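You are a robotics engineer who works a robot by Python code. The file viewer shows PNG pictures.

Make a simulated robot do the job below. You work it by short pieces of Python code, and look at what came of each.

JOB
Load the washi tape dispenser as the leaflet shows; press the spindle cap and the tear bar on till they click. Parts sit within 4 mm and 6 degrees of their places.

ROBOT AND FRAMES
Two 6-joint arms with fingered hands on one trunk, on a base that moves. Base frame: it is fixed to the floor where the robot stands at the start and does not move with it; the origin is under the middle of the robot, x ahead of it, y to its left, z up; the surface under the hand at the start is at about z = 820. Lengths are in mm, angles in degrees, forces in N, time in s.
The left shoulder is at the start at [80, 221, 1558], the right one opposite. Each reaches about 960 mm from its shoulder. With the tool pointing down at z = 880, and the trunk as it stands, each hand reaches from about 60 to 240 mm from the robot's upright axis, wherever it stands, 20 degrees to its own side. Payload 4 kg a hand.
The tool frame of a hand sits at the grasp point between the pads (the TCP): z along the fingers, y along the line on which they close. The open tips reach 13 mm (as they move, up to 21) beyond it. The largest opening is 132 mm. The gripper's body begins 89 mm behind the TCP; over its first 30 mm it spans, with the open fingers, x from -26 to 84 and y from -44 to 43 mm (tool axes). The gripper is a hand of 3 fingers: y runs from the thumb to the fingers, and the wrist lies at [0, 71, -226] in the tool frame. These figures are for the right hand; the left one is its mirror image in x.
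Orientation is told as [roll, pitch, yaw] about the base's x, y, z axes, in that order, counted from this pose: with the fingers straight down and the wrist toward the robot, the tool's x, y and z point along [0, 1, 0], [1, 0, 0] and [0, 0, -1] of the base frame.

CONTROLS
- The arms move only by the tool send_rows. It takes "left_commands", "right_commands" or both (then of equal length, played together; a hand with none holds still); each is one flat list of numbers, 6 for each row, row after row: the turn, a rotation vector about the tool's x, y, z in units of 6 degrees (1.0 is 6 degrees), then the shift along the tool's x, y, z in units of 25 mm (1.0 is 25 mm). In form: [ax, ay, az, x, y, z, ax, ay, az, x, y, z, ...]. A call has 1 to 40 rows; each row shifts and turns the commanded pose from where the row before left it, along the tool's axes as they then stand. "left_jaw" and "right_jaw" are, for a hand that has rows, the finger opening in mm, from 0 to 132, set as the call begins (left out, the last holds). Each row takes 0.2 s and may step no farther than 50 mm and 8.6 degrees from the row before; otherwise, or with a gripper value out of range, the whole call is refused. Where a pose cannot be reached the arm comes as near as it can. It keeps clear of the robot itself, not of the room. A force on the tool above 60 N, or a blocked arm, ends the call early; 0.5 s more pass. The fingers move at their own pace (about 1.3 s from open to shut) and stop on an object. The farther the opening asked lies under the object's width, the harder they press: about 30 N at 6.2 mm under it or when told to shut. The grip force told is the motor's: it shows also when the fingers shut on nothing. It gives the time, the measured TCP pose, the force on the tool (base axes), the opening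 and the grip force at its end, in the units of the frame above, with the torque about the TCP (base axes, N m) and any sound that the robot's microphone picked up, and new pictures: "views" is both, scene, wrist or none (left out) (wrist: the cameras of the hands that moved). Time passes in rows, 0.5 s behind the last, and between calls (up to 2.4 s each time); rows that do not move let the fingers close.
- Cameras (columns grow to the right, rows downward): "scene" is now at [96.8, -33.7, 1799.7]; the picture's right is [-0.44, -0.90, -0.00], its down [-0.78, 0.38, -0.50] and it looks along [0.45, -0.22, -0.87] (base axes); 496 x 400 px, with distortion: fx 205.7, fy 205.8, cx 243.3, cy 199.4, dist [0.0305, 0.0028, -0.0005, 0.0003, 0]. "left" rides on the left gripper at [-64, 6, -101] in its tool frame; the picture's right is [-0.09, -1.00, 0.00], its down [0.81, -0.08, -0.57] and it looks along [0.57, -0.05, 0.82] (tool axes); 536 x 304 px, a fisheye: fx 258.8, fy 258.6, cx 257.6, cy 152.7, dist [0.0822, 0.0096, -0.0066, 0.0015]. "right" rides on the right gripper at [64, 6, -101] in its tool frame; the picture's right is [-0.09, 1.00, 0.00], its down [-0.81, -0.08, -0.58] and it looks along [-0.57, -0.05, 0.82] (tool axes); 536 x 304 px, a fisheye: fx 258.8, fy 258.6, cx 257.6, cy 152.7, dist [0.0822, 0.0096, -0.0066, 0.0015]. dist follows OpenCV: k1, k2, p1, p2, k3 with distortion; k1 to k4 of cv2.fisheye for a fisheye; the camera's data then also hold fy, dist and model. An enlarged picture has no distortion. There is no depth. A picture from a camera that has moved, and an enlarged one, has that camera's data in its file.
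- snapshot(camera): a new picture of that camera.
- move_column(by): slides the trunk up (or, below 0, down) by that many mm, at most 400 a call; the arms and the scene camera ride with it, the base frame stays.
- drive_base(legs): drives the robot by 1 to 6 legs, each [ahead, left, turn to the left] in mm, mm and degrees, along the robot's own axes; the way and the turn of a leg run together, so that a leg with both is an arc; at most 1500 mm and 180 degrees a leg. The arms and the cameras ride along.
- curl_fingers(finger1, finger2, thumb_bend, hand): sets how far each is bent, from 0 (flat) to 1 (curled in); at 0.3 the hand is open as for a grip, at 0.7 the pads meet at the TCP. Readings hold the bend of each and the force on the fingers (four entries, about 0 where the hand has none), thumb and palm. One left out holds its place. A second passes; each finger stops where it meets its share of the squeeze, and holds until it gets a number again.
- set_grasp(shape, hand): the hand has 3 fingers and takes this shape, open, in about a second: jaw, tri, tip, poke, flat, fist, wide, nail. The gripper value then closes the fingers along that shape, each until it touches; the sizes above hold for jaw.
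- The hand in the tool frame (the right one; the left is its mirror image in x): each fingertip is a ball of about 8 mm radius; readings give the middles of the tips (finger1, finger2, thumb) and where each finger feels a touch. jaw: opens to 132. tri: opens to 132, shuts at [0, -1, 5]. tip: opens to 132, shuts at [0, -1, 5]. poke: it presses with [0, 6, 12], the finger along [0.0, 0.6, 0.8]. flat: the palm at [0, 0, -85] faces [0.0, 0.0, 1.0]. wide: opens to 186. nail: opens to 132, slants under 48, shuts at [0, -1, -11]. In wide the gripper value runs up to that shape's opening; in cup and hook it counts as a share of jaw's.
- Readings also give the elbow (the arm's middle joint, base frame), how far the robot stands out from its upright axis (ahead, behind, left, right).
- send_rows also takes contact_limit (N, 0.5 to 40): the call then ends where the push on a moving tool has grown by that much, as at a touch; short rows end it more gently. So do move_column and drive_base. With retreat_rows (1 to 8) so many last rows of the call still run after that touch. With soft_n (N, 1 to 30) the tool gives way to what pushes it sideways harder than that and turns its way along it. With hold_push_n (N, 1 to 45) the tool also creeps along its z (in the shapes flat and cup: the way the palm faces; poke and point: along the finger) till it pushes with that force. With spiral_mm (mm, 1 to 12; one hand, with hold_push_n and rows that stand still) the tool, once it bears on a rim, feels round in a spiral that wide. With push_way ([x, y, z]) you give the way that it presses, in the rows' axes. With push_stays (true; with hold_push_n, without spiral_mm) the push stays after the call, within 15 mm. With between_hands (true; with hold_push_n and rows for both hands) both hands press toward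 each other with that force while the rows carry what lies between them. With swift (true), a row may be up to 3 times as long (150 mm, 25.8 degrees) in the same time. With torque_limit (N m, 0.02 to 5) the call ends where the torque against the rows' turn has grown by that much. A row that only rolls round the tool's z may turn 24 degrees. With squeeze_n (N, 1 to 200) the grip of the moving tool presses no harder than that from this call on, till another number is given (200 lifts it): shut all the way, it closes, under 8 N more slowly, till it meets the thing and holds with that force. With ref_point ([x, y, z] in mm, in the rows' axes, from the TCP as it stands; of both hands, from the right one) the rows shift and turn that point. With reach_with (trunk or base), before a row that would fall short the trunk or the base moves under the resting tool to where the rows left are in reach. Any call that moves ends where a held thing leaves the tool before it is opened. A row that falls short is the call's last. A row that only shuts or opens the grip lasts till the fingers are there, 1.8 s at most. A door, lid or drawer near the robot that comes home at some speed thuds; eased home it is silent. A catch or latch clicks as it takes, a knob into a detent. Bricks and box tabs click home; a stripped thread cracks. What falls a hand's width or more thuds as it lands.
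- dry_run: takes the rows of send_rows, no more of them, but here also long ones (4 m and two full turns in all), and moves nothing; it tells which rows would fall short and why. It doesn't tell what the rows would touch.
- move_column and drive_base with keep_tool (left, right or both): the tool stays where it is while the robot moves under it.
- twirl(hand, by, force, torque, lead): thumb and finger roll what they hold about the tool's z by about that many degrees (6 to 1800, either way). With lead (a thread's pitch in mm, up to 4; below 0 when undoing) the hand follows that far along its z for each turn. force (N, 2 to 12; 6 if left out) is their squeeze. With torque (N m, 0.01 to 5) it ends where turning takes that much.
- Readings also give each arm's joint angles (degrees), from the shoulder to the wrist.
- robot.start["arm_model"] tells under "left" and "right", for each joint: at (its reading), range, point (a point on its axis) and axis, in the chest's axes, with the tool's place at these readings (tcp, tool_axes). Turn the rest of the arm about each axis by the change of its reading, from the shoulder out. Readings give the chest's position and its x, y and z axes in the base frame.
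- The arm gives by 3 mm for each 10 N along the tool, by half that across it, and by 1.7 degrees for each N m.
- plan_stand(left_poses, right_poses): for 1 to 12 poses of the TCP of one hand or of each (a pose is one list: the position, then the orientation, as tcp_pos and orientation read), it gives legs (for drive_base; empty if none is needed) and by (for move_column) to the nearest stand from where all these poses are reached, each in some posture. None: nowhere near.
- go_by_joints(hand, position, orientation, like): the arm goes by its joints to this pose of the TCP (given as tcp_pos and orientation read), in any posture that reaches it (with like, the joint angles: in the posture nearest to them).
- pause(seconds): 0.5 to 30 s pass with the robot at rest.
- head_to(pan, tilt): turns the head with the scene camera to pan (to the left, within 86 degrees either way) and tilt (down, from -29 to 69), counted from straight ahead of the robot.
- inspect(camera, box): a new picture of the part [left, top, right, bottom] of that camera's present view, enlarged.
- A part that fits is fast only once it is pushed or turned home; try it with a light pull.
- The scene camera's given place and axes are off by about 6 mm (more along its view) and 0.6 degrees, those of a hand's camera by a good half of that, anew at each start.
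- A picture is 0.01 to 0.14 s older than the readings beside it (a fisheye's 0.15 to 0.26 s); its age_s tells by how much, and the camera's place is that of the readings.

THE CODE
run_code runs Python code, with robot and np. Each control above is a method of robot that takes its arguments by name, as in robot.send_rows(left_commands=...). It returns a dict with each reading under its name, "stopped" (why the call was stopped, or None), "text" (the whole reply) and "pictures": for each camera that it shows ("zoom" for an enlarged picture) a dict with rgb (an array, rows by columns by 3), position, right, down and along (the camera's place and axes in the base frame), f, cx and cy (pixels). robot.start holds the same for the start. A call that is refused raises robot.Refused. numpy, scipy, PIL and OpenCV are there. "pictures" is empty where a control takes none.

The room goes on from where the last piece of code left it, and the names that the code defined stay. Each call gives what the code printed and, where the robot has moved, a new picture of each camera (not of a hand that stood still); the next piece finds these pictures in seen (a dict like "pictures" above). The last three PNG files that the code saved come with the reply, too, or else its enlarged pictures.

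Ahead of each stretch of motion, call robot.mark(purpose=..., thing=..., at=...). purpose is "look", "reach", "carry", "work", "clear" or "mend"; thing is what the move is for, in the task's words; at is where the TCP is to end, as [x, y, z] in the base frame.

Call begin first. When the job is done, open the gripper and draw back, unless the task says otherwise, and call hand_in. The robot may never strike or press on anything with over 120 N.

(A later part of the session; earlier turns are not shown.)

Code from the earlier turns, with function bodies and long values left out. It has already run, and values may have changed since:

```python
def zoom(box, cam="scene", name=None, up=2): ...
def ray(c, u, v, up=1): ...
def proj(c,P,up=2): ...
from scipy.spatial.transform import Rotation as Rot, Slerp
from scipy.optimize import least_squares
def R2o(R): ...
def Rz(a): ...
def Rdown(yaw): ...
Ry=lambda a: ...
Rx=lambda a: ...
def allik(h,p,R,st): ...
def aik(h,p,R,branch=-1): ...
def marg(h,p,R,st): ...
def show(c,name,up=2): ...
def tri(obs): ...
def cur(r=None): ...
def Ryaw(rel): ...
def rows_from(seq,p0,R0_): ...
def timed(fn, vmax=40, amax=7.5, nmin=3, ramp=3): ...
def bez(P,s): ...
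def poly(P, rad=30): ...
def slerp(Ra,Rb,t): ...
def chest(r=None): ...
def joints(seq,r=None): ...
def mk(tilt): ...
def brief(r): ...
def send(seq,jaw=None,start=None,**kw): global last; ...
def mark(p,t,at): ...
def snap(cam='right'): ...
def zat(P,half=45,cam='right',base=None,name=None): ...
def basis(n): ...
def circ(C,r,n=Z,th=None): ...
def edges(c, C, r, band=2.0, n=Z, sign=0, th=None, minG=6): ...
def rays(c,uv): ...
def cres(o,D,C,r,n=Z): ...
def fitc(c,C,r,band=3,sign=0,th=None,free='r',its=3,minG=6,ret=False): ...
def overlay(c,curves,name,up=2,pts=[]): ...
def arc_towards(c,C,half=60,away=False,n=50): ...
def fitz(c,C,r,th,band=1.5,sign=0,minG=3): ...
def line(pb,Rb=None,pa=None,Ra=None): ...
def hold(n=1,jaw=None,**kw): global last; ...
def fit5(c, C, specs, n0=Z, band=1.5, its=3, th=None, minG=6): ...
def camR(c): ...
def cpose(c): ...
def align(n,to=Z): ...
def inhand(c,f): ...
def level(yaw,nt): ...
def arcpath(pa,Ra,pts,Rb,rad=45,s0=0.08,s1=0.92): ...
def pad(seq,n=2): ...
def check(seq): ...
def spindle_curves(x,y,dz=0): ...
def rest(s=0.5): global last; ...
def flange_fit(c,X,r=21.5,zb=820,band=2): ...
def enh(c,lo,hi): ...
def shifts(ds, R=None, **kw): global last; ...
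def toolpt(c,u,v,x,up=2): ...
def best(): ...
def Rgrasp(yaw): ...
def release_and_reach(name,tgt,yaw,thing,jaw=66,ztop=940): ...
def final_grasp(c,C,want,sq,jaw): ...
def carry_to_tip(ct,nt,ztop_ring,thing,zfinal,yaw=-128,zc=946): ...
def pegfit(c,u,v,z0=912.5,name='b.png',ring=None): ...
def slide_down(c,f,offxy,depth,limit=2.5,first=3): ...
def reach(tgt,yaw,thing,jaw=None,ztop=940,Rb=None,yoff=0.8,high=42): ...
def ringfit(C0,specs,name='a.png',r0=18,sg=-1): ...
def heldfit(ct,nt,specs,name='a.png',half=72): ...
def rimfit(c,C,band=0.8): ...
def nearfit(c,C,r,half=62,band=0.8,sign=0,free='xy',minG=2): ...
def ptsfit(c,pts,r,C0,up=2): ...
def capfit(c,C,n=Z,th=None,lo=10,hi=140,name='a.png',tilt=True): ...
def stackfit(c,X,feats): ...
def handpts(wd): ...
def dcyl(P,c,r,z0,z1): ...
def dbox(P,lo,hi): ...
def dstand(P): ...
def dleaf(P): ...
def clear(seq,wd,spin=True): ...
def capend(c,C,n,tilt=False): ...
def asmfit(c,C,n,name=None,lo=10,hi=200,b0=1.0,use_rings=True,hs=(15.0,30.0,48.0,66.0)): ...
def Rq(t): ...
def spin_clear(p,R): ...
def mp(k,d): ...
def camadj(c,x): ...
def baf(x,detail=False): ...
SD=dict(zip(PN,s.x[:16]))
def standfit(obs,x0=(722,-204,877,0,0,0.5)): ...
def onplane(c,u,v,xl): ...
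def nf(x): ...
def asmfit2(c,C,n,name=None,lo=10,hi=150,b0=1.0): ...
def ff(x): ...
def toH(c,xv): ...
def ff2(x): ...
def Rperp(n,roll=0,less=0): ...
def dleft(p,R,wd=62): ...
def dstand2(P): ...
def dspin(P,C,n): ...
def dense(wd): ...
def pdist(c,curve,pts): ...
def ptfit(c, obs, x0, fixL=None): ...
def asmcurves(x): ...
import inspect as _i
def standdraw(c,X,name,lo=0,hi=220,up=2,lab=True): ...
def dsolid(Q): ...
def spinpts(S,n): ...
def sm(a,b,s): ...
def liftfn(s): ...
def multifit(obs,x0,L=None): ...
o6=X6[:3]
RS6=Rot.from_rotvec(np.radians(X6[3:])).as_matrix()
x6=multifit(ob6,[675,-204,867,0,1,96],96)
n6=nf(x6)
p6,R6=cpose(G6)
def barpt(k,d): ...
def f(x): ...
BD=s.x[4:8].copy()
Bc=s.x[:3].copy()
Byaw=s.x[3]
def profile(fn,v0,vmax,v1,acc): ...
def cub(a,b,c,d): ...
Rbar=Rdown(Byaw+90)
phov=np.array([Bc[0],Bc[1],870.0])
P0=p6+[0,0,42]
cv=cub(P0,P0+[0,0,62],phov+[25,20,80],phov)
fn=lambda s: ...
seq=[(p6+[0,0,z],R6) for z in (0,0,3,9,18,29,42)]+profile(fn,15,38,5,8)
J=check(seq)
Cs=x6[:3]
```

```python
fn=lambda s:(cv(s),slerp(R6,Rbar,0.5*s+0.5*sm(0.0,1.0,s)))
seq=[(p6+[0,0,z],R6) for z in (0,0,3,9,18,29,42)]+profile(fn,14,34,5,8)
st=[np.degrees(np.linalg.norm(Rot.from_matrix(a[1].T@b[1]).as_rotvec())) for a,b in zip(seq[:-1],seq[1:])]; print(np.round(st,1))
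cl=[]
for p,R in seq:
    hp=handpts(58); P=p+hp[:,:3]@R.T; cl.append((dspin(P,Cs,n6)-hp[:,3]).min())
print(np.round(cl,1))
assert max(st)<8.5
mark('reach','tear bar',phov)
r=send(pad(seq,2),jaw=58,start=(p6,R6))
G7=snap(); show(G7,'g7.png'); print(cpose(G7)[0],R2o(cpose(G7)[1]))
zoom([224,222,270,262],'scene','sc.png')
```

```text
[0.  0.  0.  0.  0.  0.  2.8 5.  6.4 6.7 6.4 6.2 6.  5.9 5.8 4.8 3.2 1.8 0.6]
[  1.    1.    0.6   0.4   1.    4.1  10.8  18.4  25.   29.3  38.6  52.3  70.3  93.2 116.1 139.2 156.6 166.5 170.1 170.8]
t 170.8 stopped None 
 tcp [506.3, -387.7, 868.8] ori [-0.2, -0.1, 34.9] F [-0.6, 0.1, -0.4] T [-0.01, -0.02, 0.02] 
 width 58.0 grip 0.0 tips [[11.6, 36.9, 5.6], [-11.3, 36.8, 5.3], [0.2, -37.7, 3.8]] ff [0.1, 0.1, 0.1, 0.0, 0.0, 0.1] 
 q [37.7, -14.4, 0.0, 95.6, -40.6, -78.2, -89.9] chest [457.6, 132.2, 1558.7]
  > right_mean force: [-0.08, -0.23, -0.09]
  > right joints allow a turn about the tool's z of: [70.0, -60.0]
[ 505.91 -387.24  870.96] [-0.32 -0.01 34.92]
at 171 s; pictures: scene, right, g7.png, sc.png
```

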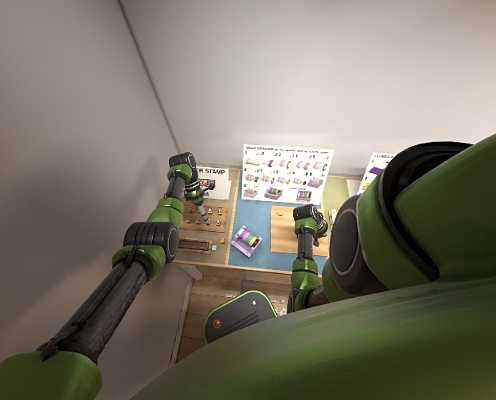

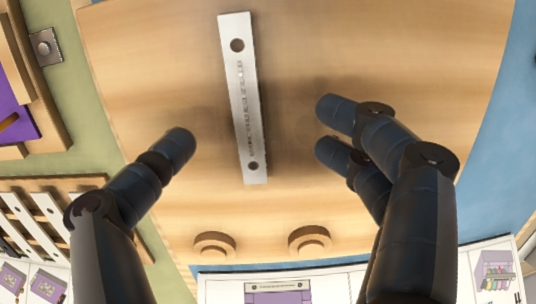

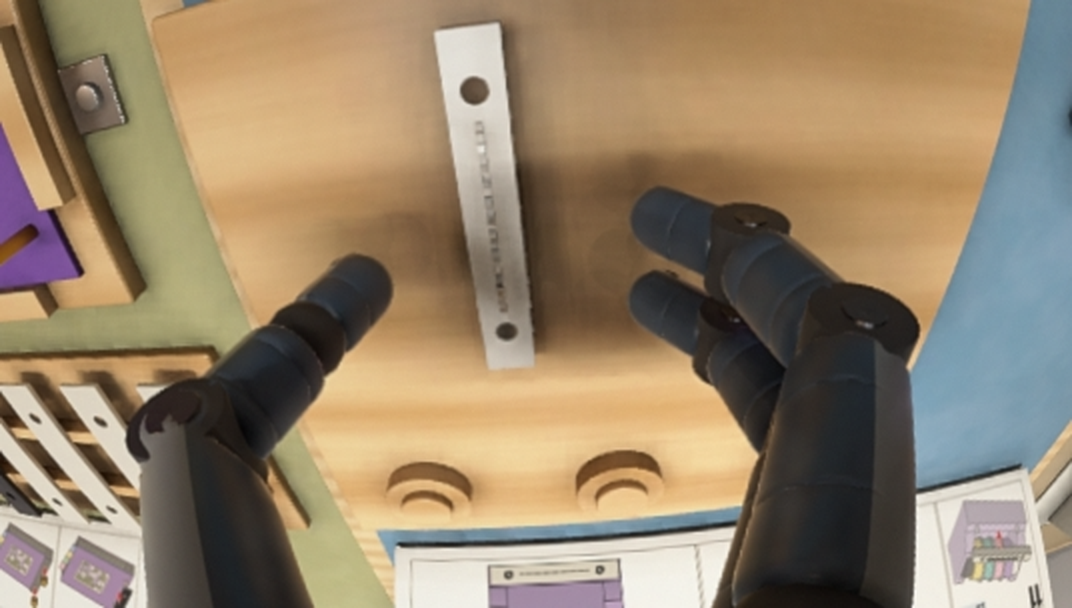

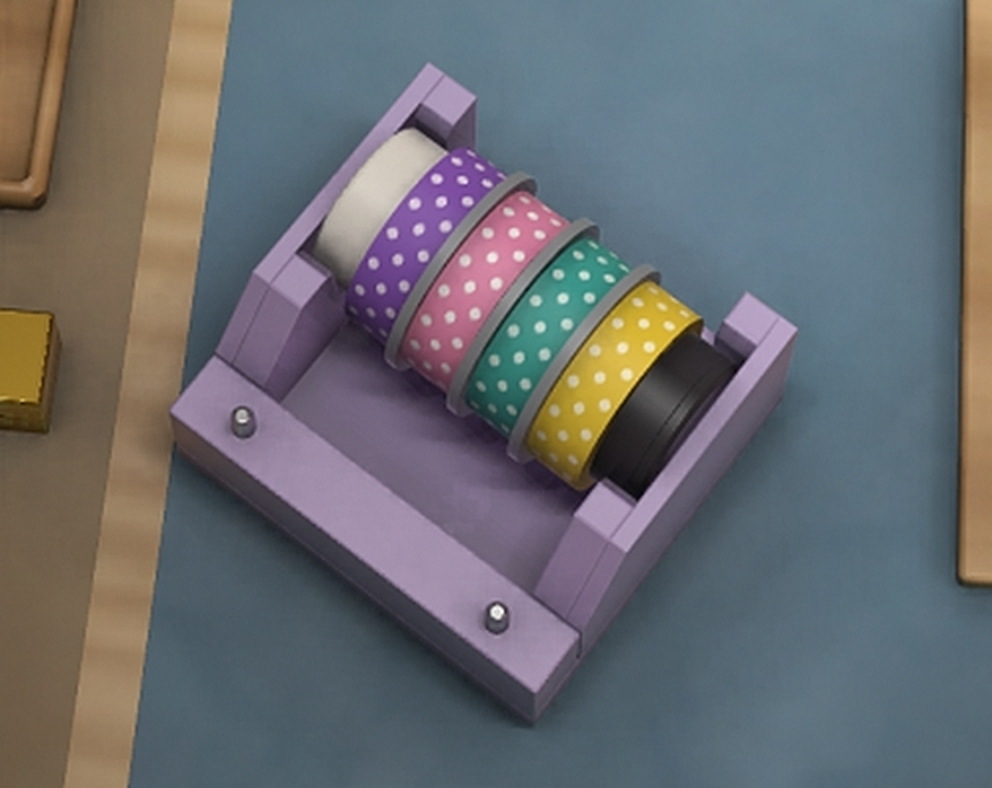

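```python
Zc=zoom([148,4,338,194],'right','zc.png')
```

```text
at 171 s; pictures: zc.png
```

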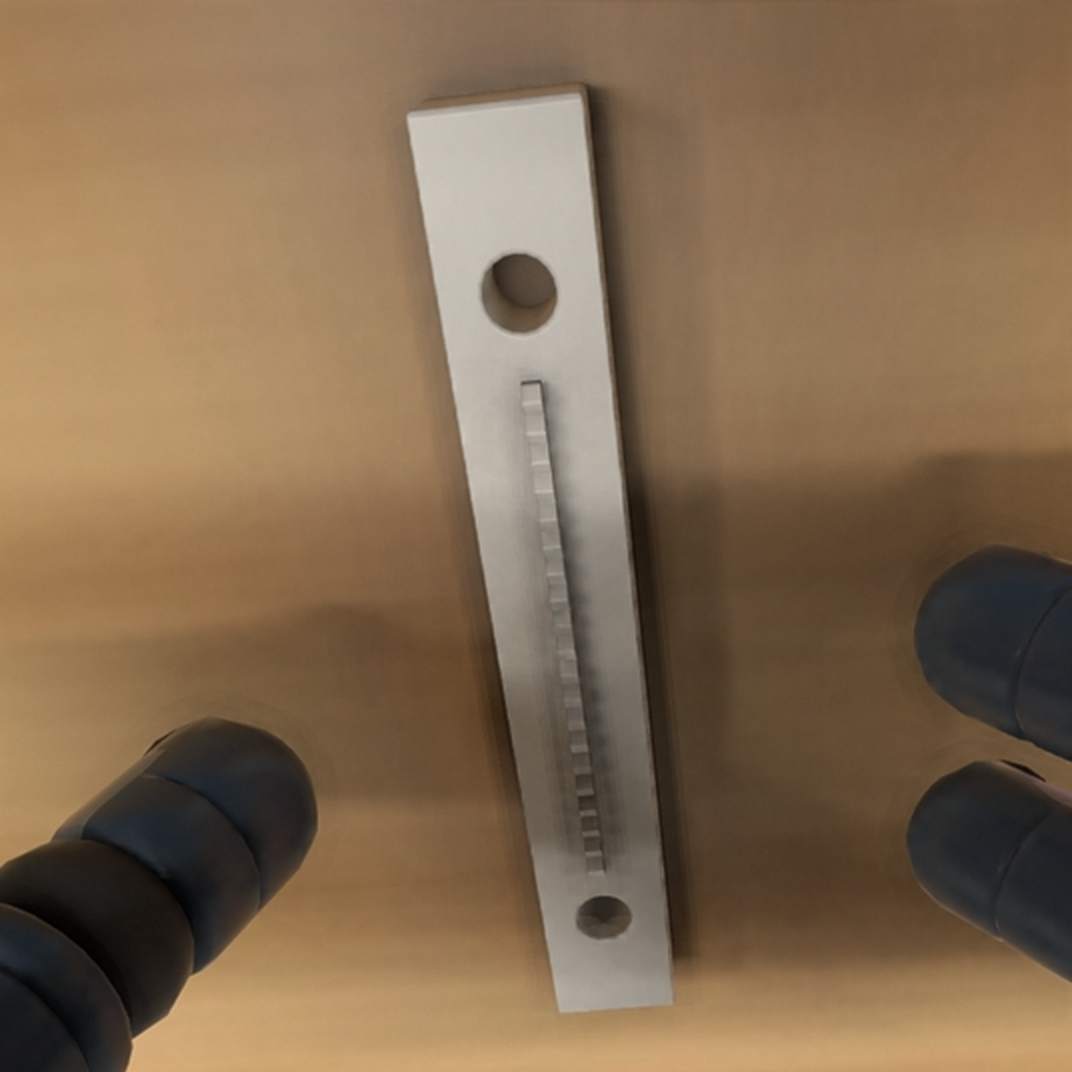

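```python
def barfit(obs,x0,tiltw=0.2,free=False):
    # x: centre of top, yaw, roll, pitch (deg)
    def RB(x): return Rz(x[3])@Ry(x[5])@Rx(x[4])
    def f(x):
        d=BD.copy()
        r=[x[4]/tiltw,x[5]/tiltw]
        if free: d[0],d[1]=x[6],x[7]
        for c,pts in obs: r+=list(((proj(c,np.array([x[:3]+RB(x)@barpt(k,d) for k in pts]))-np.array(list(pts.values())))/1.5).ravel())
        return np.array(r)
    s_=least_squares(f,np.r_[x0,BD[:2]] if free else x0,loss='soft_l1'); print('bar',s_.x,'px',np.abs(s_.fun[2:]).mean()*1.5); return s_.x,RB(s_.x)
pts=dict(tmm=(407,112),tmp=(582,93),tpm=(558,1013),tpp=(674,1005),hm=(519,292),hp=(604,917))
xb7,Rb7=barfit([(Zc,pts)],np.r_[Bc,Byaw,0,0],free=True)
p7,R7=cpose(G7); print('in tool',R7.T@(xb7[:3]-p7),R7.T@Rb7[:,0])
```

```text
bar [ 500.98 -390.26  841.32  -54.89    0.01   -0.06  107.46   15.63] px 0.556479273343238
in tool [ 0.52 -5.78 29.63] [-1.  0.  0.]
at 171 s; pictures: none, as the robot has not moved
```

```python
want=np.array([0,-0.5,2.7]); d=xb7[:3]-R7@want-p7; print(d)
mark('reach','tear bar',p7+d)
dl=d*[1,1,0]; dzv=d*[0,0,1]
r=shifts([dl*0.3+dzv*0.15,dl*0.35+dzv*0.18,dl*0.25+dzv*0.18,dl*0.1+dzv*0.18,dzv*0.16,dzv*0.1,dzv*0.05],R7,jaw=36,contact_limit=3)
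G8=snap()
if not r['stopped']:
    r=hold(5,jaw=0,squeeze_n=22)
G9=snap(); show(G8,'g8.png'); show(G9,'g9.png'); print(cpose(G9)[0]-p7)
```

```text
[ -4.53  -2.72 -26.94]
t 172.8 stopped None 
 tcp [500.4, -391.1, 843.6] ori [-0.2, 0.1, 34.9] F [-0.6, -0.1, 0.4] T [0.03, 0.01, 0.0] 
 width 33.9 grip 0.1 tips [[12.1, 26.1, 6.4], [-12.0, 26.4, 5.6], [-0.3, -27.2, 3.8]] ff [0.0, 0.1, 0.0, 0.1, 0.1, 0.0] 
 q [38.7, -13.1, 0.0, 90.0, -41.3, -74.2, -87.8] chest [457.6, 132.2, 1558.7]
  > right joints allow a turn about the tool's z of: [90.0, -60.0]
t 174.6 stopped None 
 tcp [500.5, -391.0, 843.5] ori [-0.2, 0.1, 34.9] F [0.1, -0.5, 0.5] T [0.04, 0.01, -0.03] 
 width 12.0 grip 22.1 tips [[11.8, 13.8, 4.5], [-12.6, 13.8, 5.0], [0.0, -13.5, 2.5]] ff [10.4, 10.5, 0.0, 0.0, 21.1, 0.0] 
 q [38.7, -13.1, 0.0, 90.0, -41.3, -74.2, -87.8] chest [457.6, 132.2, 1558.7]
  > right_mean force: [0.27, -0.05, 0.06]
  > right_touch: [[12.0, 9.1, 5.2], [-12.1, 8.9, 4.4], [0.0, -7.2, 3.1]]
  > right joints allow a turn about the tool's z of: [90.0, -60.0]
[ -4.47  -3.49 -27.17]
at 175 s; pictures: scene, right, g8.png, g9.png
```

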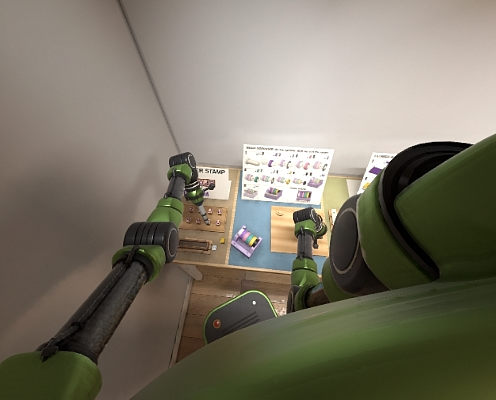

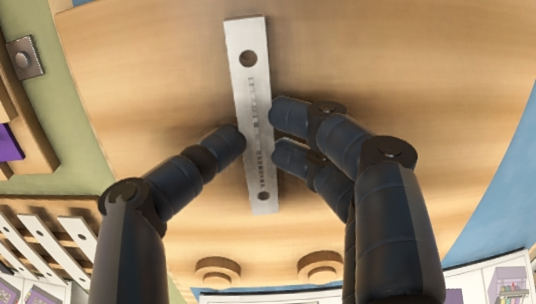

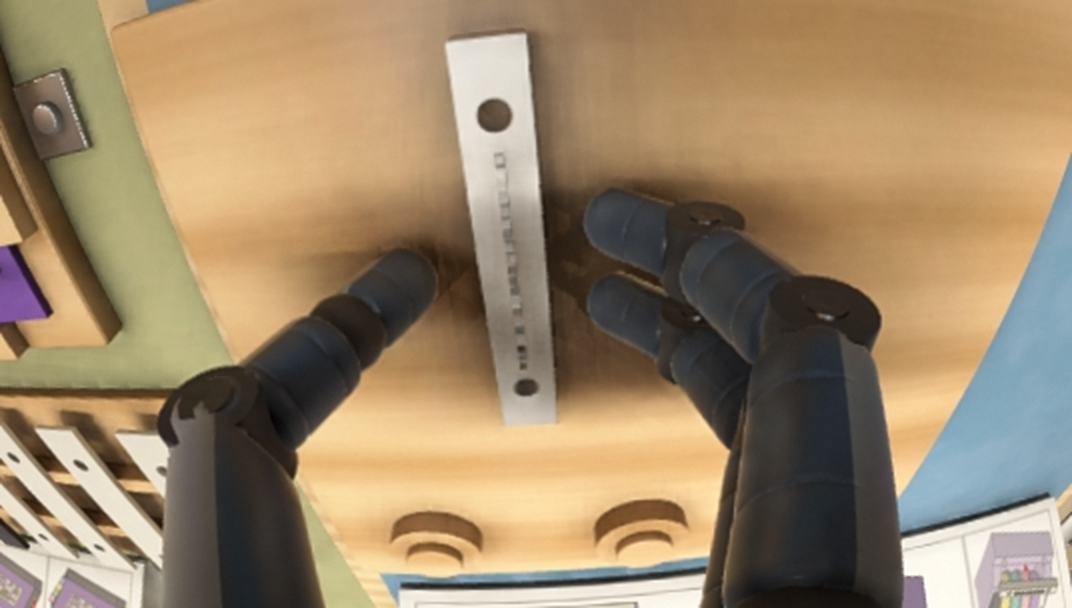

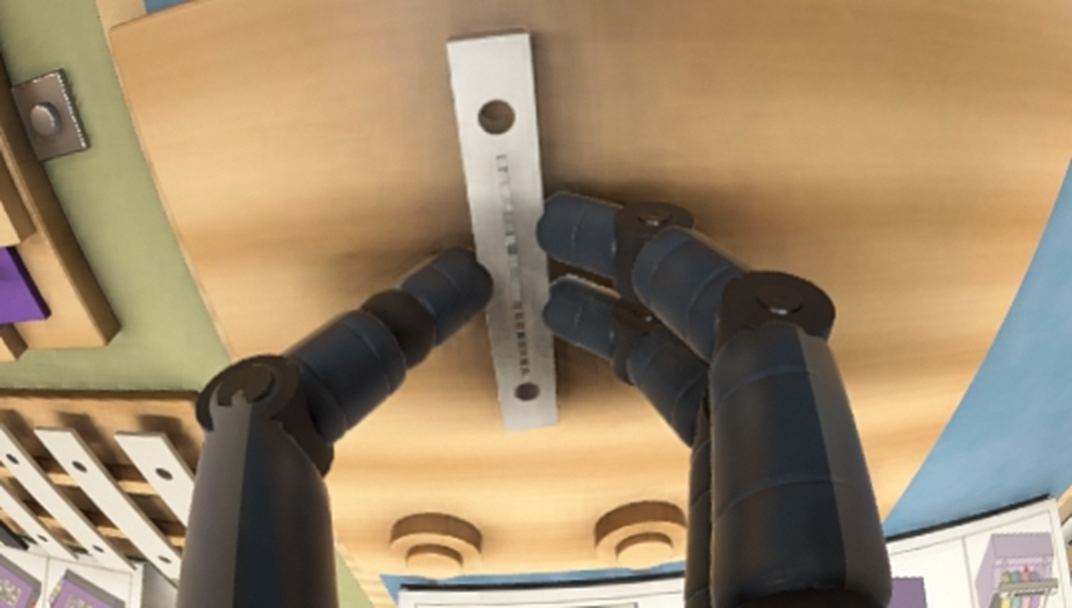

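```python
Zd=zoom([148,10,358,220],'right'); show(enh(Zd,0,230),'zd.png')
```

```text
at 175 s; pictures: zd.png
```

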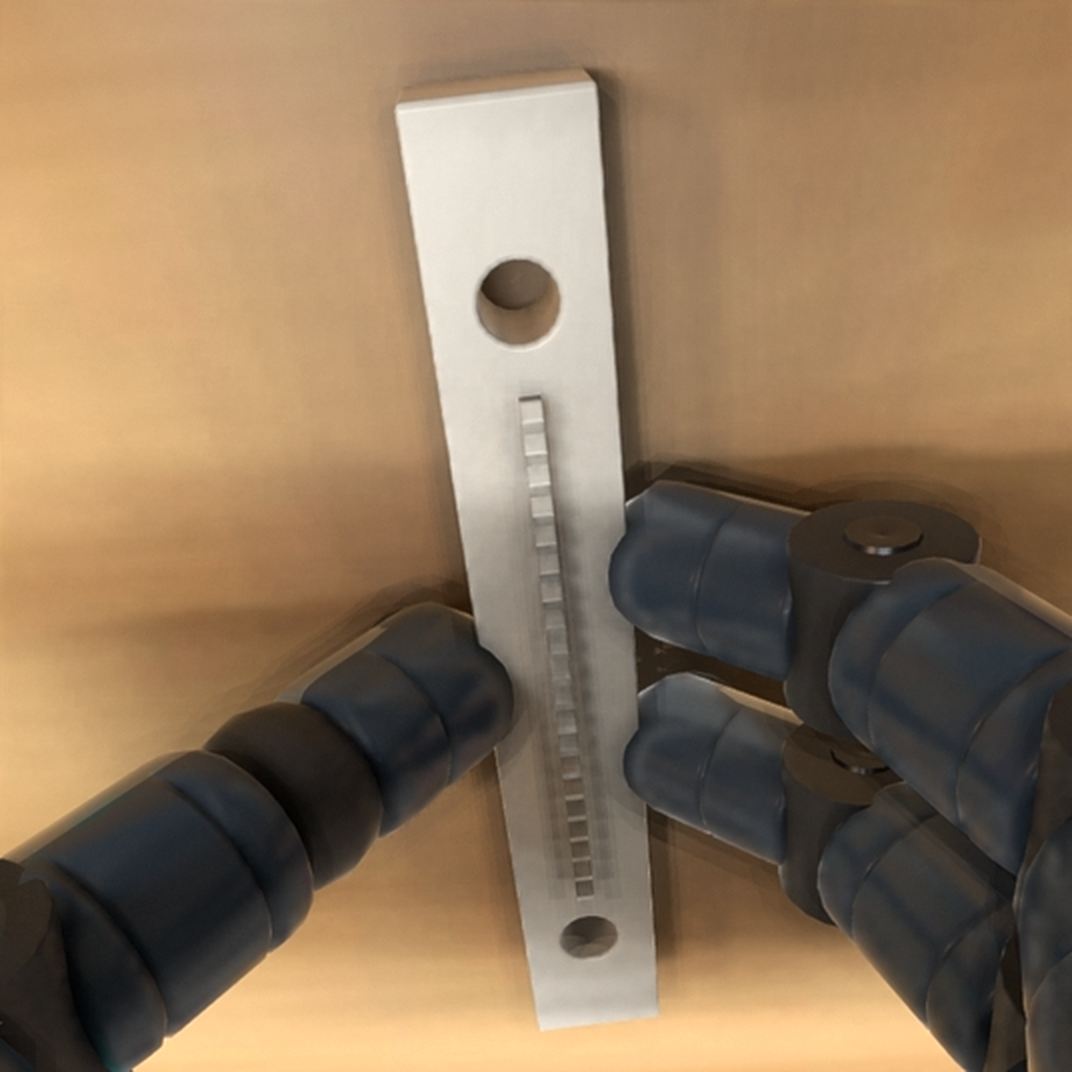

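```python
BD[0],BD[1]=107.46,15.63
pts=dict(tmm=(395,104),tmp=(597,81),tpm=(540,1031),tpp=(659,1017),hm=(518,303),hp=(588,937),bmm=(404,87),bmp=(585,68))
xb9,Rb9=barfit([(Zd,pts)],np.r_[xb7[:3],Byaw,0,0],tiltw=30)
p9,R9=cpose(G9); Bt=R9.T@(xb9[:3]-p9); RBt=R9.T@Rb9; print('in tool',Bt,'\n',RBt)
overlay(enh(Zd,0,230),[circ(xb9[:3]+Rb9@np.array([s*38,0,z]),3.4,Rb9[:,2]) for s in (-1,1) for z in (0,-11.5)],'o.png',pts=[xb9[:3]+Rb9@barpt(k,BD) for k in pts])
```

```text
bar [ 501.71 -390.38  841.81  -55.03   -3.3     0.17] px 0.7210236544425577
in tool [0.14 0.42 1.97] 
 [[-1.    0.   -0.01]
 [ 0.    1.    0.06]
 [ 0.01  0.06 -1.  ]]
at 175 s; pictures: o.png
```

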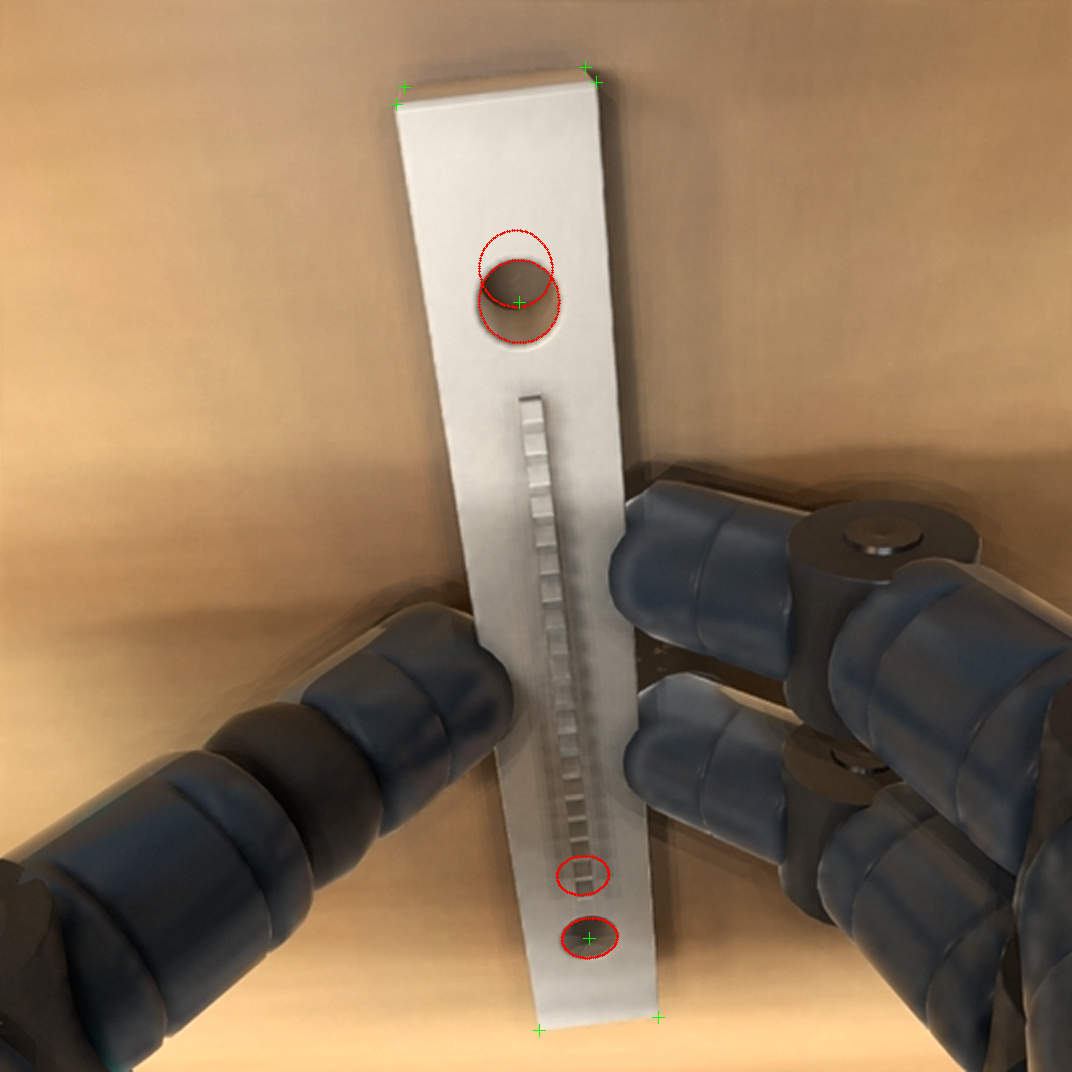

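```python
def toolpt(c,u,v,x,p,R):
    o=np.array(c['position']); d=ray(c,u,v) 
    if isinstance(d,tuple): d=d[1]
    o=R.T@(o-p); d=R.T@np.array(d).ravel()[-3:]; t=(x-o[0])/d[0]; return o+t*d
for nm,u,v,x in [('f1 DIP face',883,535,21),('f1 DIP edge',790,548,21),('f1 DIP edge2',980,545,21),('thumb DIP',295,790,0),('thumb DIP sil a',245,712,0),('thumb DIP sil b',350,872,0),('thumb mid sil a',100,795,0),('thumb mid sil b',225,990,0),('thumb tip',440,680,0)]:
    print(nm,toolpt(Zd,u,v,x,p9,R9))
```

```text
f1 DIP face [ 21.    52.43 -69.5 ]
f1 DIP edge [ 21.    44.56 -70.24]
f1 DIP edge2 [ 21.    58.63 -70.96]
thumb DIP [  0.     1.94 -78.71]
thumb DIP sil a [  0.    -3.2  -71.49]
thumb DIP sil b [  0.     6.55 -84.89]
thumb mid sil a [  0.   -16.99 -78.53]
thumb mid sil b [  0.    -3.73 -91.76]
thumb tip [  0.    17.68 -69.12]
at 175 s; pictures: none, as the robot has not moved
```

```python
def toolpt(c,u,v,x,p,R):
    o,d=ray(c,u,v,2); o=R.T@(o-p); d=R.T@d; t=(x-o[0])/d[0]; return o+t*d
for nm,u,v,x in [('f1 DIP face',883,535,21),('f1 DIP edge',790,548,21),('f1 DIP edge2',980,545,21),('thumb DIP',295,790,0),('thumb mid',165,890,0),('thumb tip',440,680,0)]:
    print(nm,toolpt(Zd,u,v,x,p9,R9))
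def sph(c,P,r):
    d=P-np.array(c['position']); return circ(P,r,d/np.linalg.norm(d))
overlay(enh(Zd,0,160),[sph(Zd,p9+R9@np.array(q),r) for q,r in [([0,-13.5,2.5],8.25),([0,-29.5,-14],9),([12,13.8,4.5],8.25),([12,30,-12],9)]],'o.png')
```

```text
f1 DIP face [ 21.    28.84 -13.56]
f1 DIP edge [ 21.    21.15 -14.5 ]
f1 DIP edge2 [ 21.    35.72 -16.76]
thumb DIP [  0.   -24.65 -14.04]
thumb mid [  0.   -33.46 -26.98]
thumb tip [  0.   -12.4    3.59]
at 175 s; pictures: o.png
```

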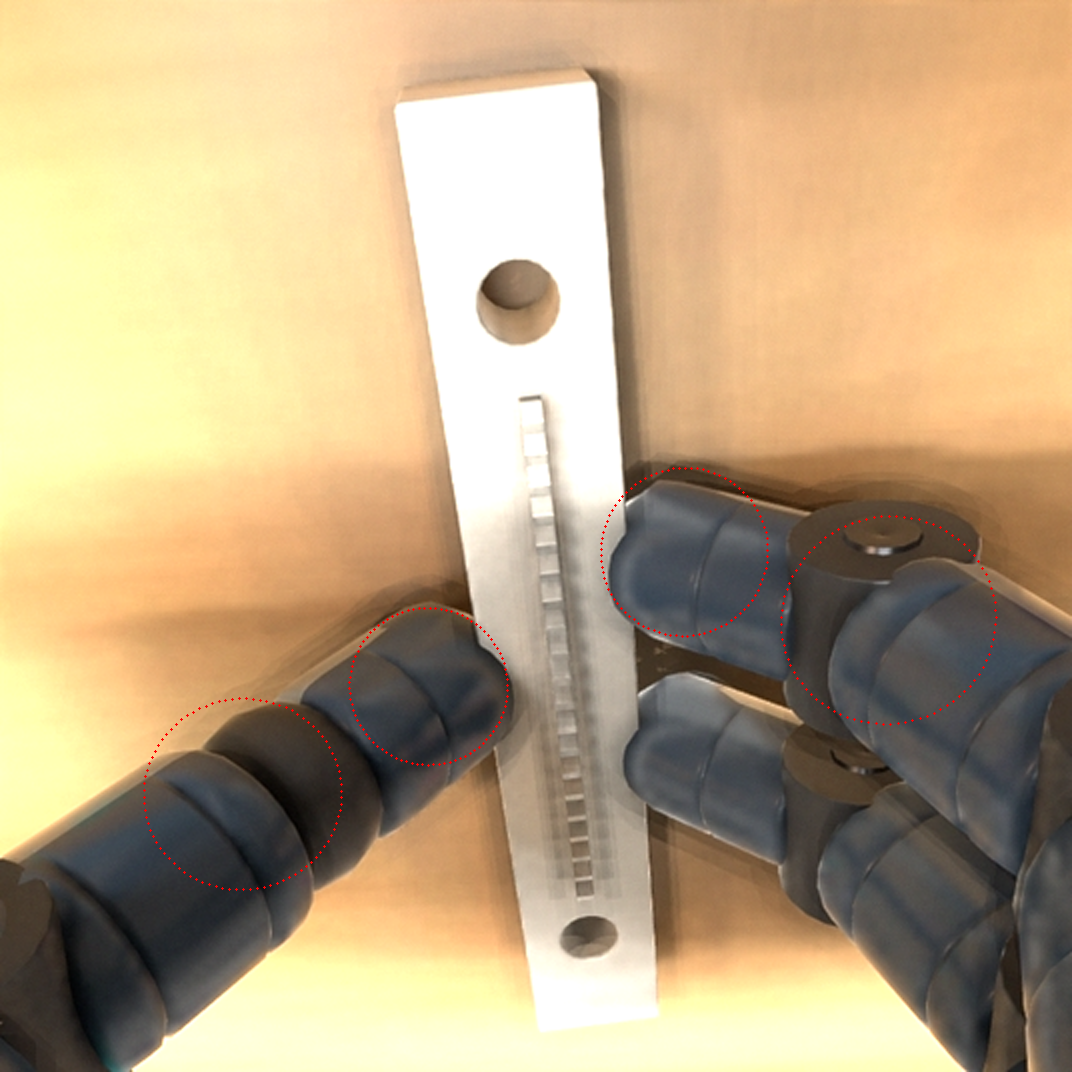

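```python
RSl=Rz(1.1)
Rpl=RSl@RBt.T; Btop=o6+RSl@np.array([0,60,6.0]); ppl=Btop-Rpl@Bt; print(ppl,R2o(Rpl))
cv=cub(p9,p9+[0,0,95],ppl+[-25,10,75],ppl)
fn=lambda s:(cv(s),slerp(R9,Rpl,0.35*np.clip((s-0.04)/0.9,0,1)+0.65*sm(0.04,0.94,s)))
seq=profile(fn,4,34,3,7)
st=[np.degrees(np.linalg.norm(Rot.from_matrix(a[1].T@b[1]).as_rotvec())) for a,b in zip(seq[:-1],seq[1:])]; print(np.round(st,1))
J=check(seq)
bpts=np.array([[x,y,z] for x in np.linspace(-54,54,13) for y in (-8,8) for z in (0,-11.6)])
for (p,R) in seq:
    hp=handpts(6); P=p+hp[:,:3]@R.T; Q=p+(Bt+bpts@RBt.T)@R.T
    print(p,'hand: stand %.0f spin %.1f | bar: stand %.0f spin %.0f low %.0f left %.0f'%((dstand2(P)-hp[:,3]).min(),(dspin(P,Cs,n6)-hp[:,3]).min(),dstand2(Q).min(),dspin(Q,Cs,n6).min(),Q[:,2].min(),dleft(p,R)[0]))
```

```text
[ 720.34 -144.75  886.54] [-0.33 -3.27 91.1 ]
[0.2 1.8 3.3 4.7 5.2 5.3 5.3 5.3 5.3 5.3 5.2 4.6 3.2 1.5 0.  0. ]
rows 17 margins [ 68.28  42.07  33.92 122.81  23.93  77.69] err 0.011925378721722054 min|q6| 74.73774492751657
[ 501.54 -390.6   847.47] hand: stand 154 spin 168.9 | bar: stand 214 spin 228 low 833 left 316
[ 502.83 -388.91  857.38] hand: stand 153 spin 168.6 | bar: stand 212 spin 225 low 843 left 314
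[ 507.7  -382.53  871.85] hand: stand 149 spin 164.8 | bar: stand 205 spin 218 low 858 left 308
[ 517.91 -369.23  887.6 ] hand: stand 140 spin 155.1 | bar: stand 190 spin 204 low 873 left 297
[ 533.62 -348.98  902.22] hand: stand 125 spin 139.2 | bar: stand 164 spin 179 low 888 left 281
[ 551.73 -325.89  913.3 ] hand: stand 106 spin 119.6 | bar: stand 134 spin 150 low 899 left 264
[ 570.61 -302.11  921.24] hand: stand 85 spin 97.8 | bar: stand 102 spin 119 low 907 left 248
[ 590.01 -278.06  926.72] hand: stand 69 spin 76.7 | bar: stand 72 spin 88 low 912 left 233
[ 609.82 -253.93  930.04] hand: stand 55 spin 59.8 | bar: stand 47 spin 60 low 916 left 220
[ 630.   -229.92  931.25] hand: stand 44 spin 42.1 | bar: stand 38 spin 37 low 917 left 209
[ 650.56 -206.24  930.14] hand: stand 39 spin 31.2 | bar: stand 38 spin 22 low 916 left 192
[ 671.52 -183.24  926.08] hand: stand 34 spin 26.0 | bar: stand 34 spin 18 low 912 left 172
[ 690.93 -163.66  918.54] hand: stand 27 spin 21.7 | bar: stand 27 spin 20 low 905 left 156
[ 705.8  -150.88  908.36] hand: stand 27 spin 15.7 | bar: stand 20 spin 25 low 895 left 143
[ 715.22 -145.24  897.29] hand: stand 27 spin 9.4 | bar: stand 14 spin 26 low 884 left 130
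[ 719.39 -144.51  889.13] hand: stand 19 spin 1.9 | bar: stand 10 spin 25 low 876 left 125
[ 720.34 -144.75  886.54] hand: stand 16 spin -0.4 | bar: stand 9 spin 24 low 873 left 124
at 175 s; pictures: none, as the robot has not moved
```

```python
mark('carry','tear bar',ppl)
r=send(pad(seq,3),start=(p9,R9))
G10=snap(); show(G10,'g10.png'); p10,R10=cpose(G10); print(p10,R2o(R10))
Ze=zoom([120,0,350,230],'right'); show(enh(Ze,0,230),'ze.png')
```

```text
t 178.7 stopped None 
 tcp [721.0, -144.4, 886.6] ori [-0.3, -3.5, 90.8] F [0.5, -0.3, 0.3] T [-0.02, 0.02, 0.02] 
 width 11.8 grip 22.1 tips [[11.8, 13.8, 4.5], [-12.6, 13.8, 5.0], [0.0, -13.5, 2.5]] ff [10.2, 10.8, 0.0, 0.0, 21.0, 0.0] 
 q [-27.8, -14.2, 0.0, 98.9, -36.8, -86.7, -84.9] chest [457.9, 132.7, 1558.7]
  > right_mean force: [0.11, 0.07, -0.26]
  > right_touch: [[11.8, 8.6, 5.9], [-11.8, 8.7, 5.2], [0.6, -6.7, 4.1]]
  > right joints allow a turn about the tool's z of: [50.0, -70.0]
[ 719.19 -144.06  886.4 ] [-0.28 -3.44 90.82]
at 179 s; pictures: scene, right, g10.png, ze.png
```

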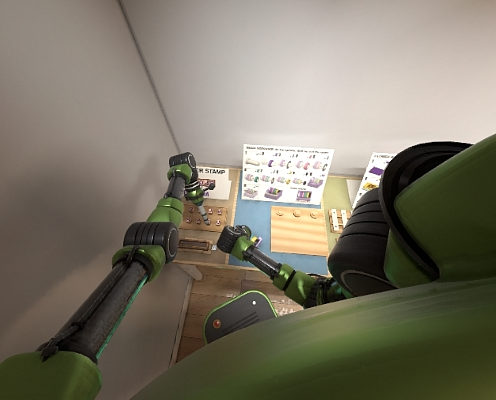

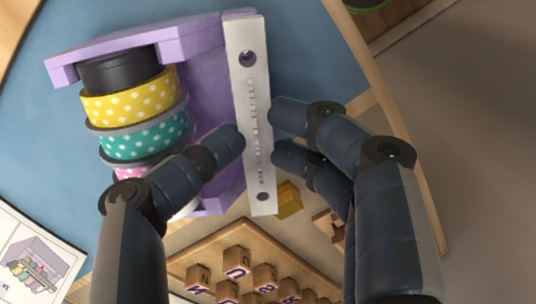

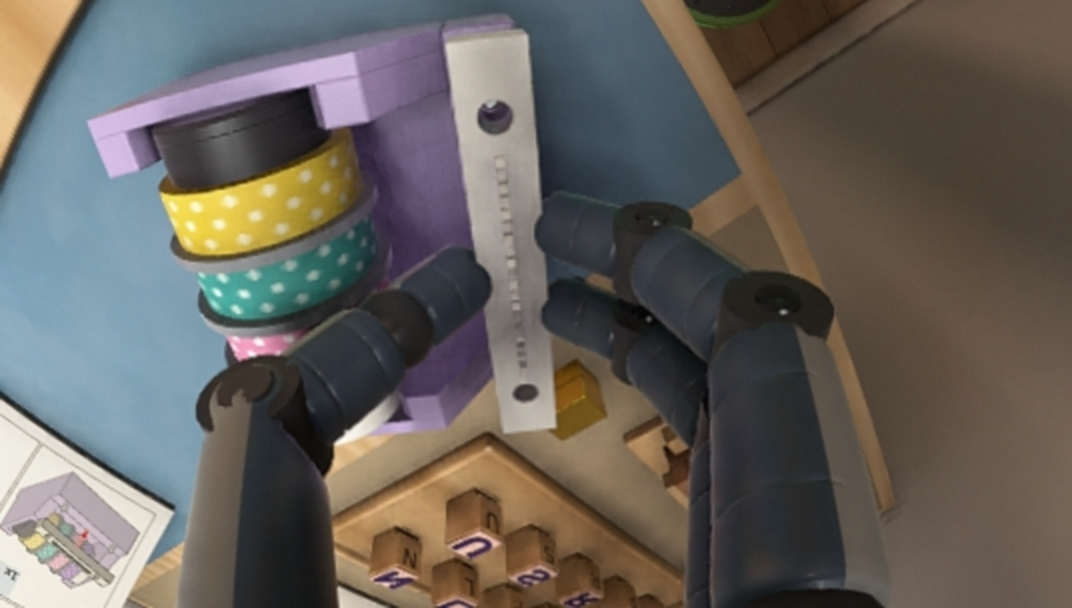

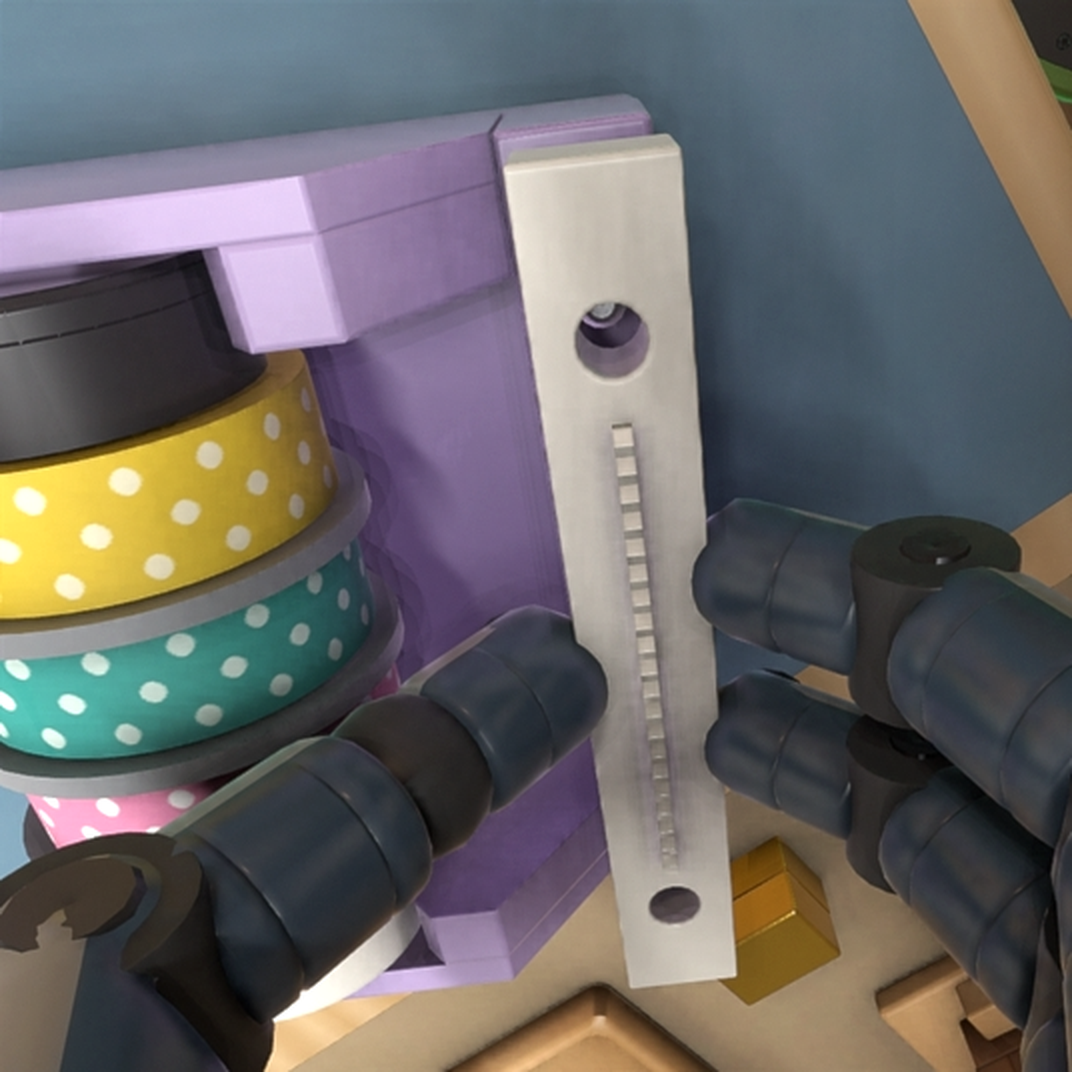

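```python
pts=dict(tmm=(504,166),tmp=(682,148),tpm=(630,988),tpp=(738,976),hm=(612,340),hp=(674,905),bmm=(514,150),bmp=(670,134))
xb10,Rb10=barfit([(Ze,pts)],np.r_[Btop,1.1,0,0],tiltw=30)
print('in tool',R10.T@(xb10[:3]-p10),'\n',R10.T@Rb10)
se={'Aof':(302,175),'Apf':(319,233),'Aif':(347,342),'Alpf':(216,247),'Alif':(252,353),'Awi':(492,132),'Awo':(652,115),'Afoot':(627,94),'Apin':(602,309),'Bof':(514,977),'Bpf':(508,957),'Bif':(497,911),'Blif':(438,916),'Blpf':(450,963)}
X10,e=standfit([(Ze,se),(G10,{'Aob':(87,121),'Aib':(110,178)})]); print(X10,e)
o10=X10[:3]; RS10=Rot.from_rotvec(np.radians(X10[3:])).as_matrix()
for s_ in (-1,1): print('hole bottom',(xb10[:3]+Rb10@np.array([s_*38,0,-11.55])-o10)@RS10)
print('rel rot',np.degrees(Rot.from_matrix(RS10.T@Rb10).as_rotvec()))
overlay(enh(Ze,0,230),[circ(xb10[:3]+Rb10@np.array([s*38,0,z]),3.5,Rb10[:,2]) for s in (-1,1) for z in (0,-11.5)],'o.png',pts=[xb10[:3]+Rb10@barpt(k,BD) for k in pts]+[o10+RS10@mp(k,SD) for k in se])
Zf=zat(xb10[:3]+Rb10@np.array([-42,0,-6]),half=36,base=G10); overlay(enh(Zf,0,200),[circ(xb10[:3]+Rb10@np.array([-38,0,z]),3.5,Rb10[:,2]) for z in (0,-11.5)],'zf.png',pts=[o10+RS10@mp(k,SD) for k in ['Apin','Awo','Awi']])
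```

```text
bar [ 719.22 -143.88  884.23    0.67    0.33   -0.42] px 0.889331919982606
in tool [-0.02  0.05  2.18] 
 [[-1.   -0.    0.  ]
 [-0.    1.    0.05]
 [-0.    0.05 -1.  ]]
[ 721.07 -204.02  878.58   -0.16   -0.19    1.25] 1.6853140482393725
hole bottom [-38.47  60.64  -5.88]
hole bottom [37.52 59.88 -5.57]
rel rot [ 0.49 -0.24 -0.57]
at 179 s; pictures: o.png, zf.png
```

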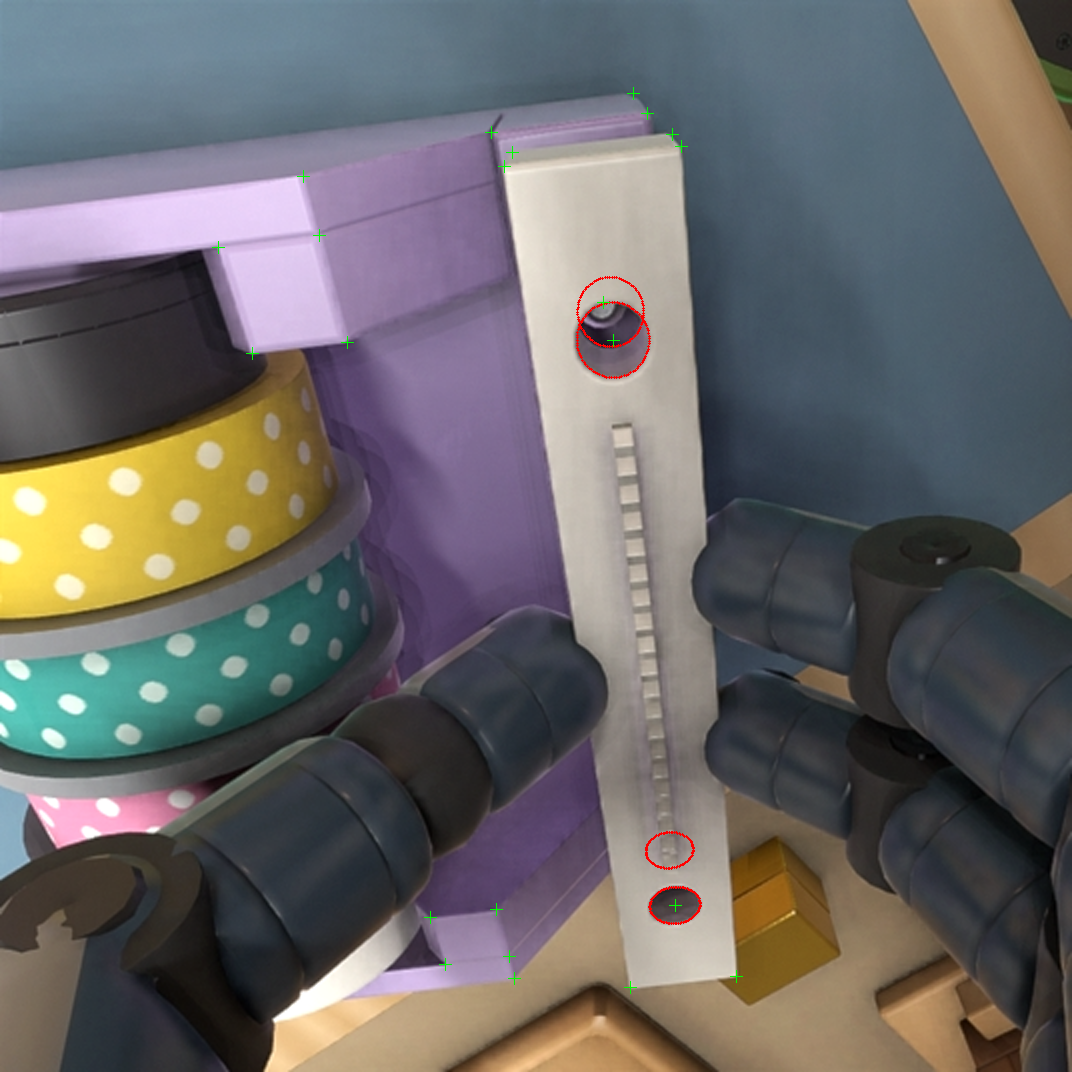

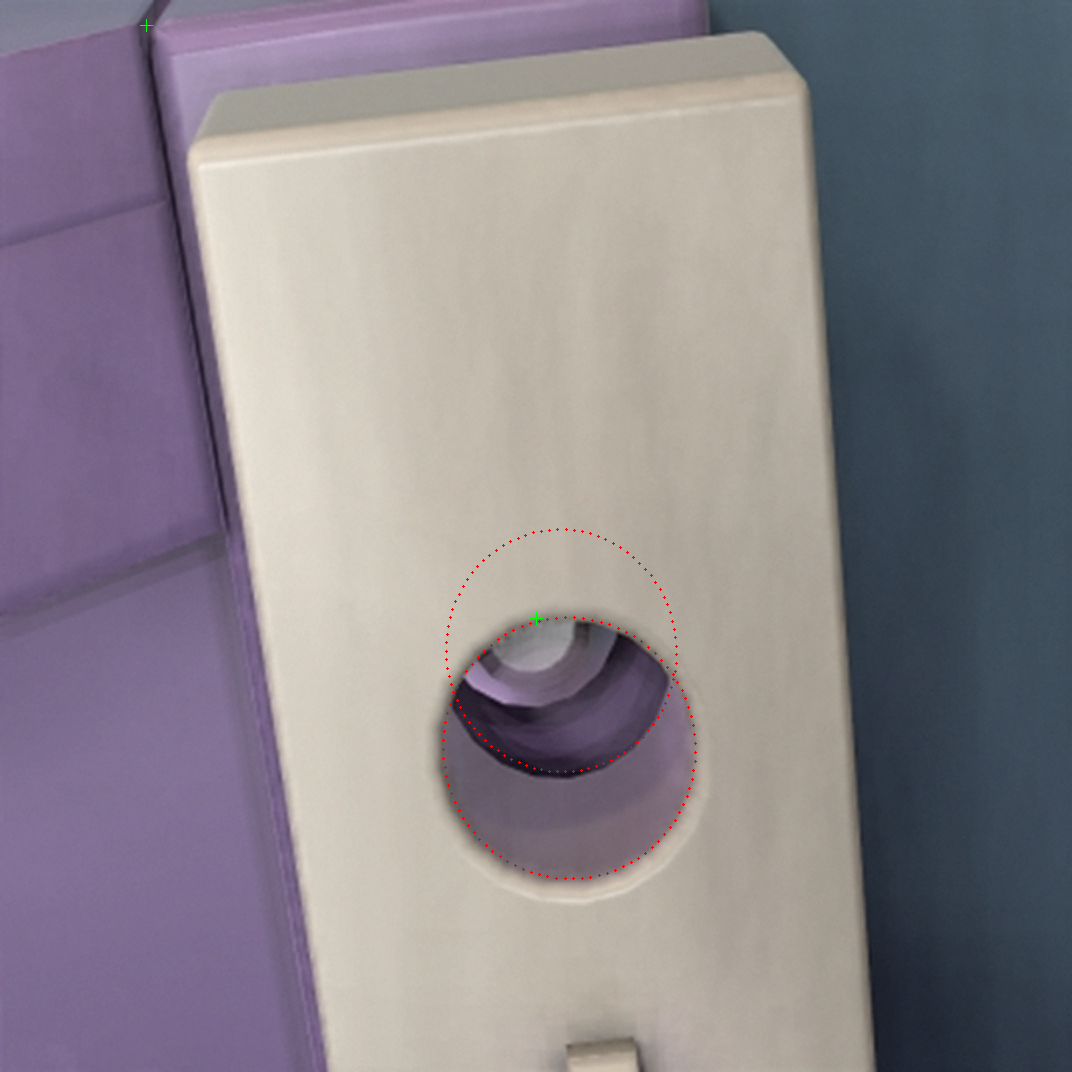

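```python
Rc_=Rz(0.57)@R10
corr=RS10@np.array([0.6,-0.35,0])
zs=np.cumsum([1.5,2.5,2.5,2,2,2,2,1.5,1.2,0.8]); fr=[0.4,0.8,1]+[1]*7
seq=[(p10+corr*f_-np.array([0,0,z]),slerp(R10,Rc_,f_)) for z,f_ in zip(zs,fr)]
mark('carry','tear bar',p10+corr-[0,0,16.4])
r=send(pad(seq,2),start=(p10,R10),contact_limit=4)
G11=snap(); p11,R11=cpose(G11); print(p11-p10)
Zg=zoom([120,0,350,230],'right'); show(enh(Zg,0,230),'zg.png')
```

```text
t 181.5 stopped stopped in row 11 (right hand): the force on the tool changed by as much as was asked; the commanded pose now lies on the row's line, as far along as the tool got 
 tcp [720.5, -144.8, 869.0] ori [-0.2, -3.4, 91.8] F [0.1, -0.1, -2.1] T [-0.08, -0.02, 0.0] 
 width 12.3 grip 22.4 tips [[11.8, 13.8, 4.5], [-11.7, 12.4, 4.2], [0.0, -13.5, 2.5]] ff [10.6, 10.5, 0.0, 0.0, 23.2, 0.0] 
 q [-27.8, -13.7, 0.0, 95.8, -36.9, -84.1, -84.2] chest [457.5, 132.3, 1558.4]
  > right_touch: [[12.1, 7.6, 4.7], [-11.0, 8.3, 5.1], [0.0, -7.6, 3.8]]
  > right joints allow a turn about the tool's z of: [60.0, -70.0]
  > heard: snap
  > stopped in row 11 (right hand): the force on the tool changed by as much as was asked; the commanded pose now lies on the row's line, as far along as the tool got
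[  1.97  -1.16 -14.82]
at 181 s; pictures: scene, right, zg.png
```

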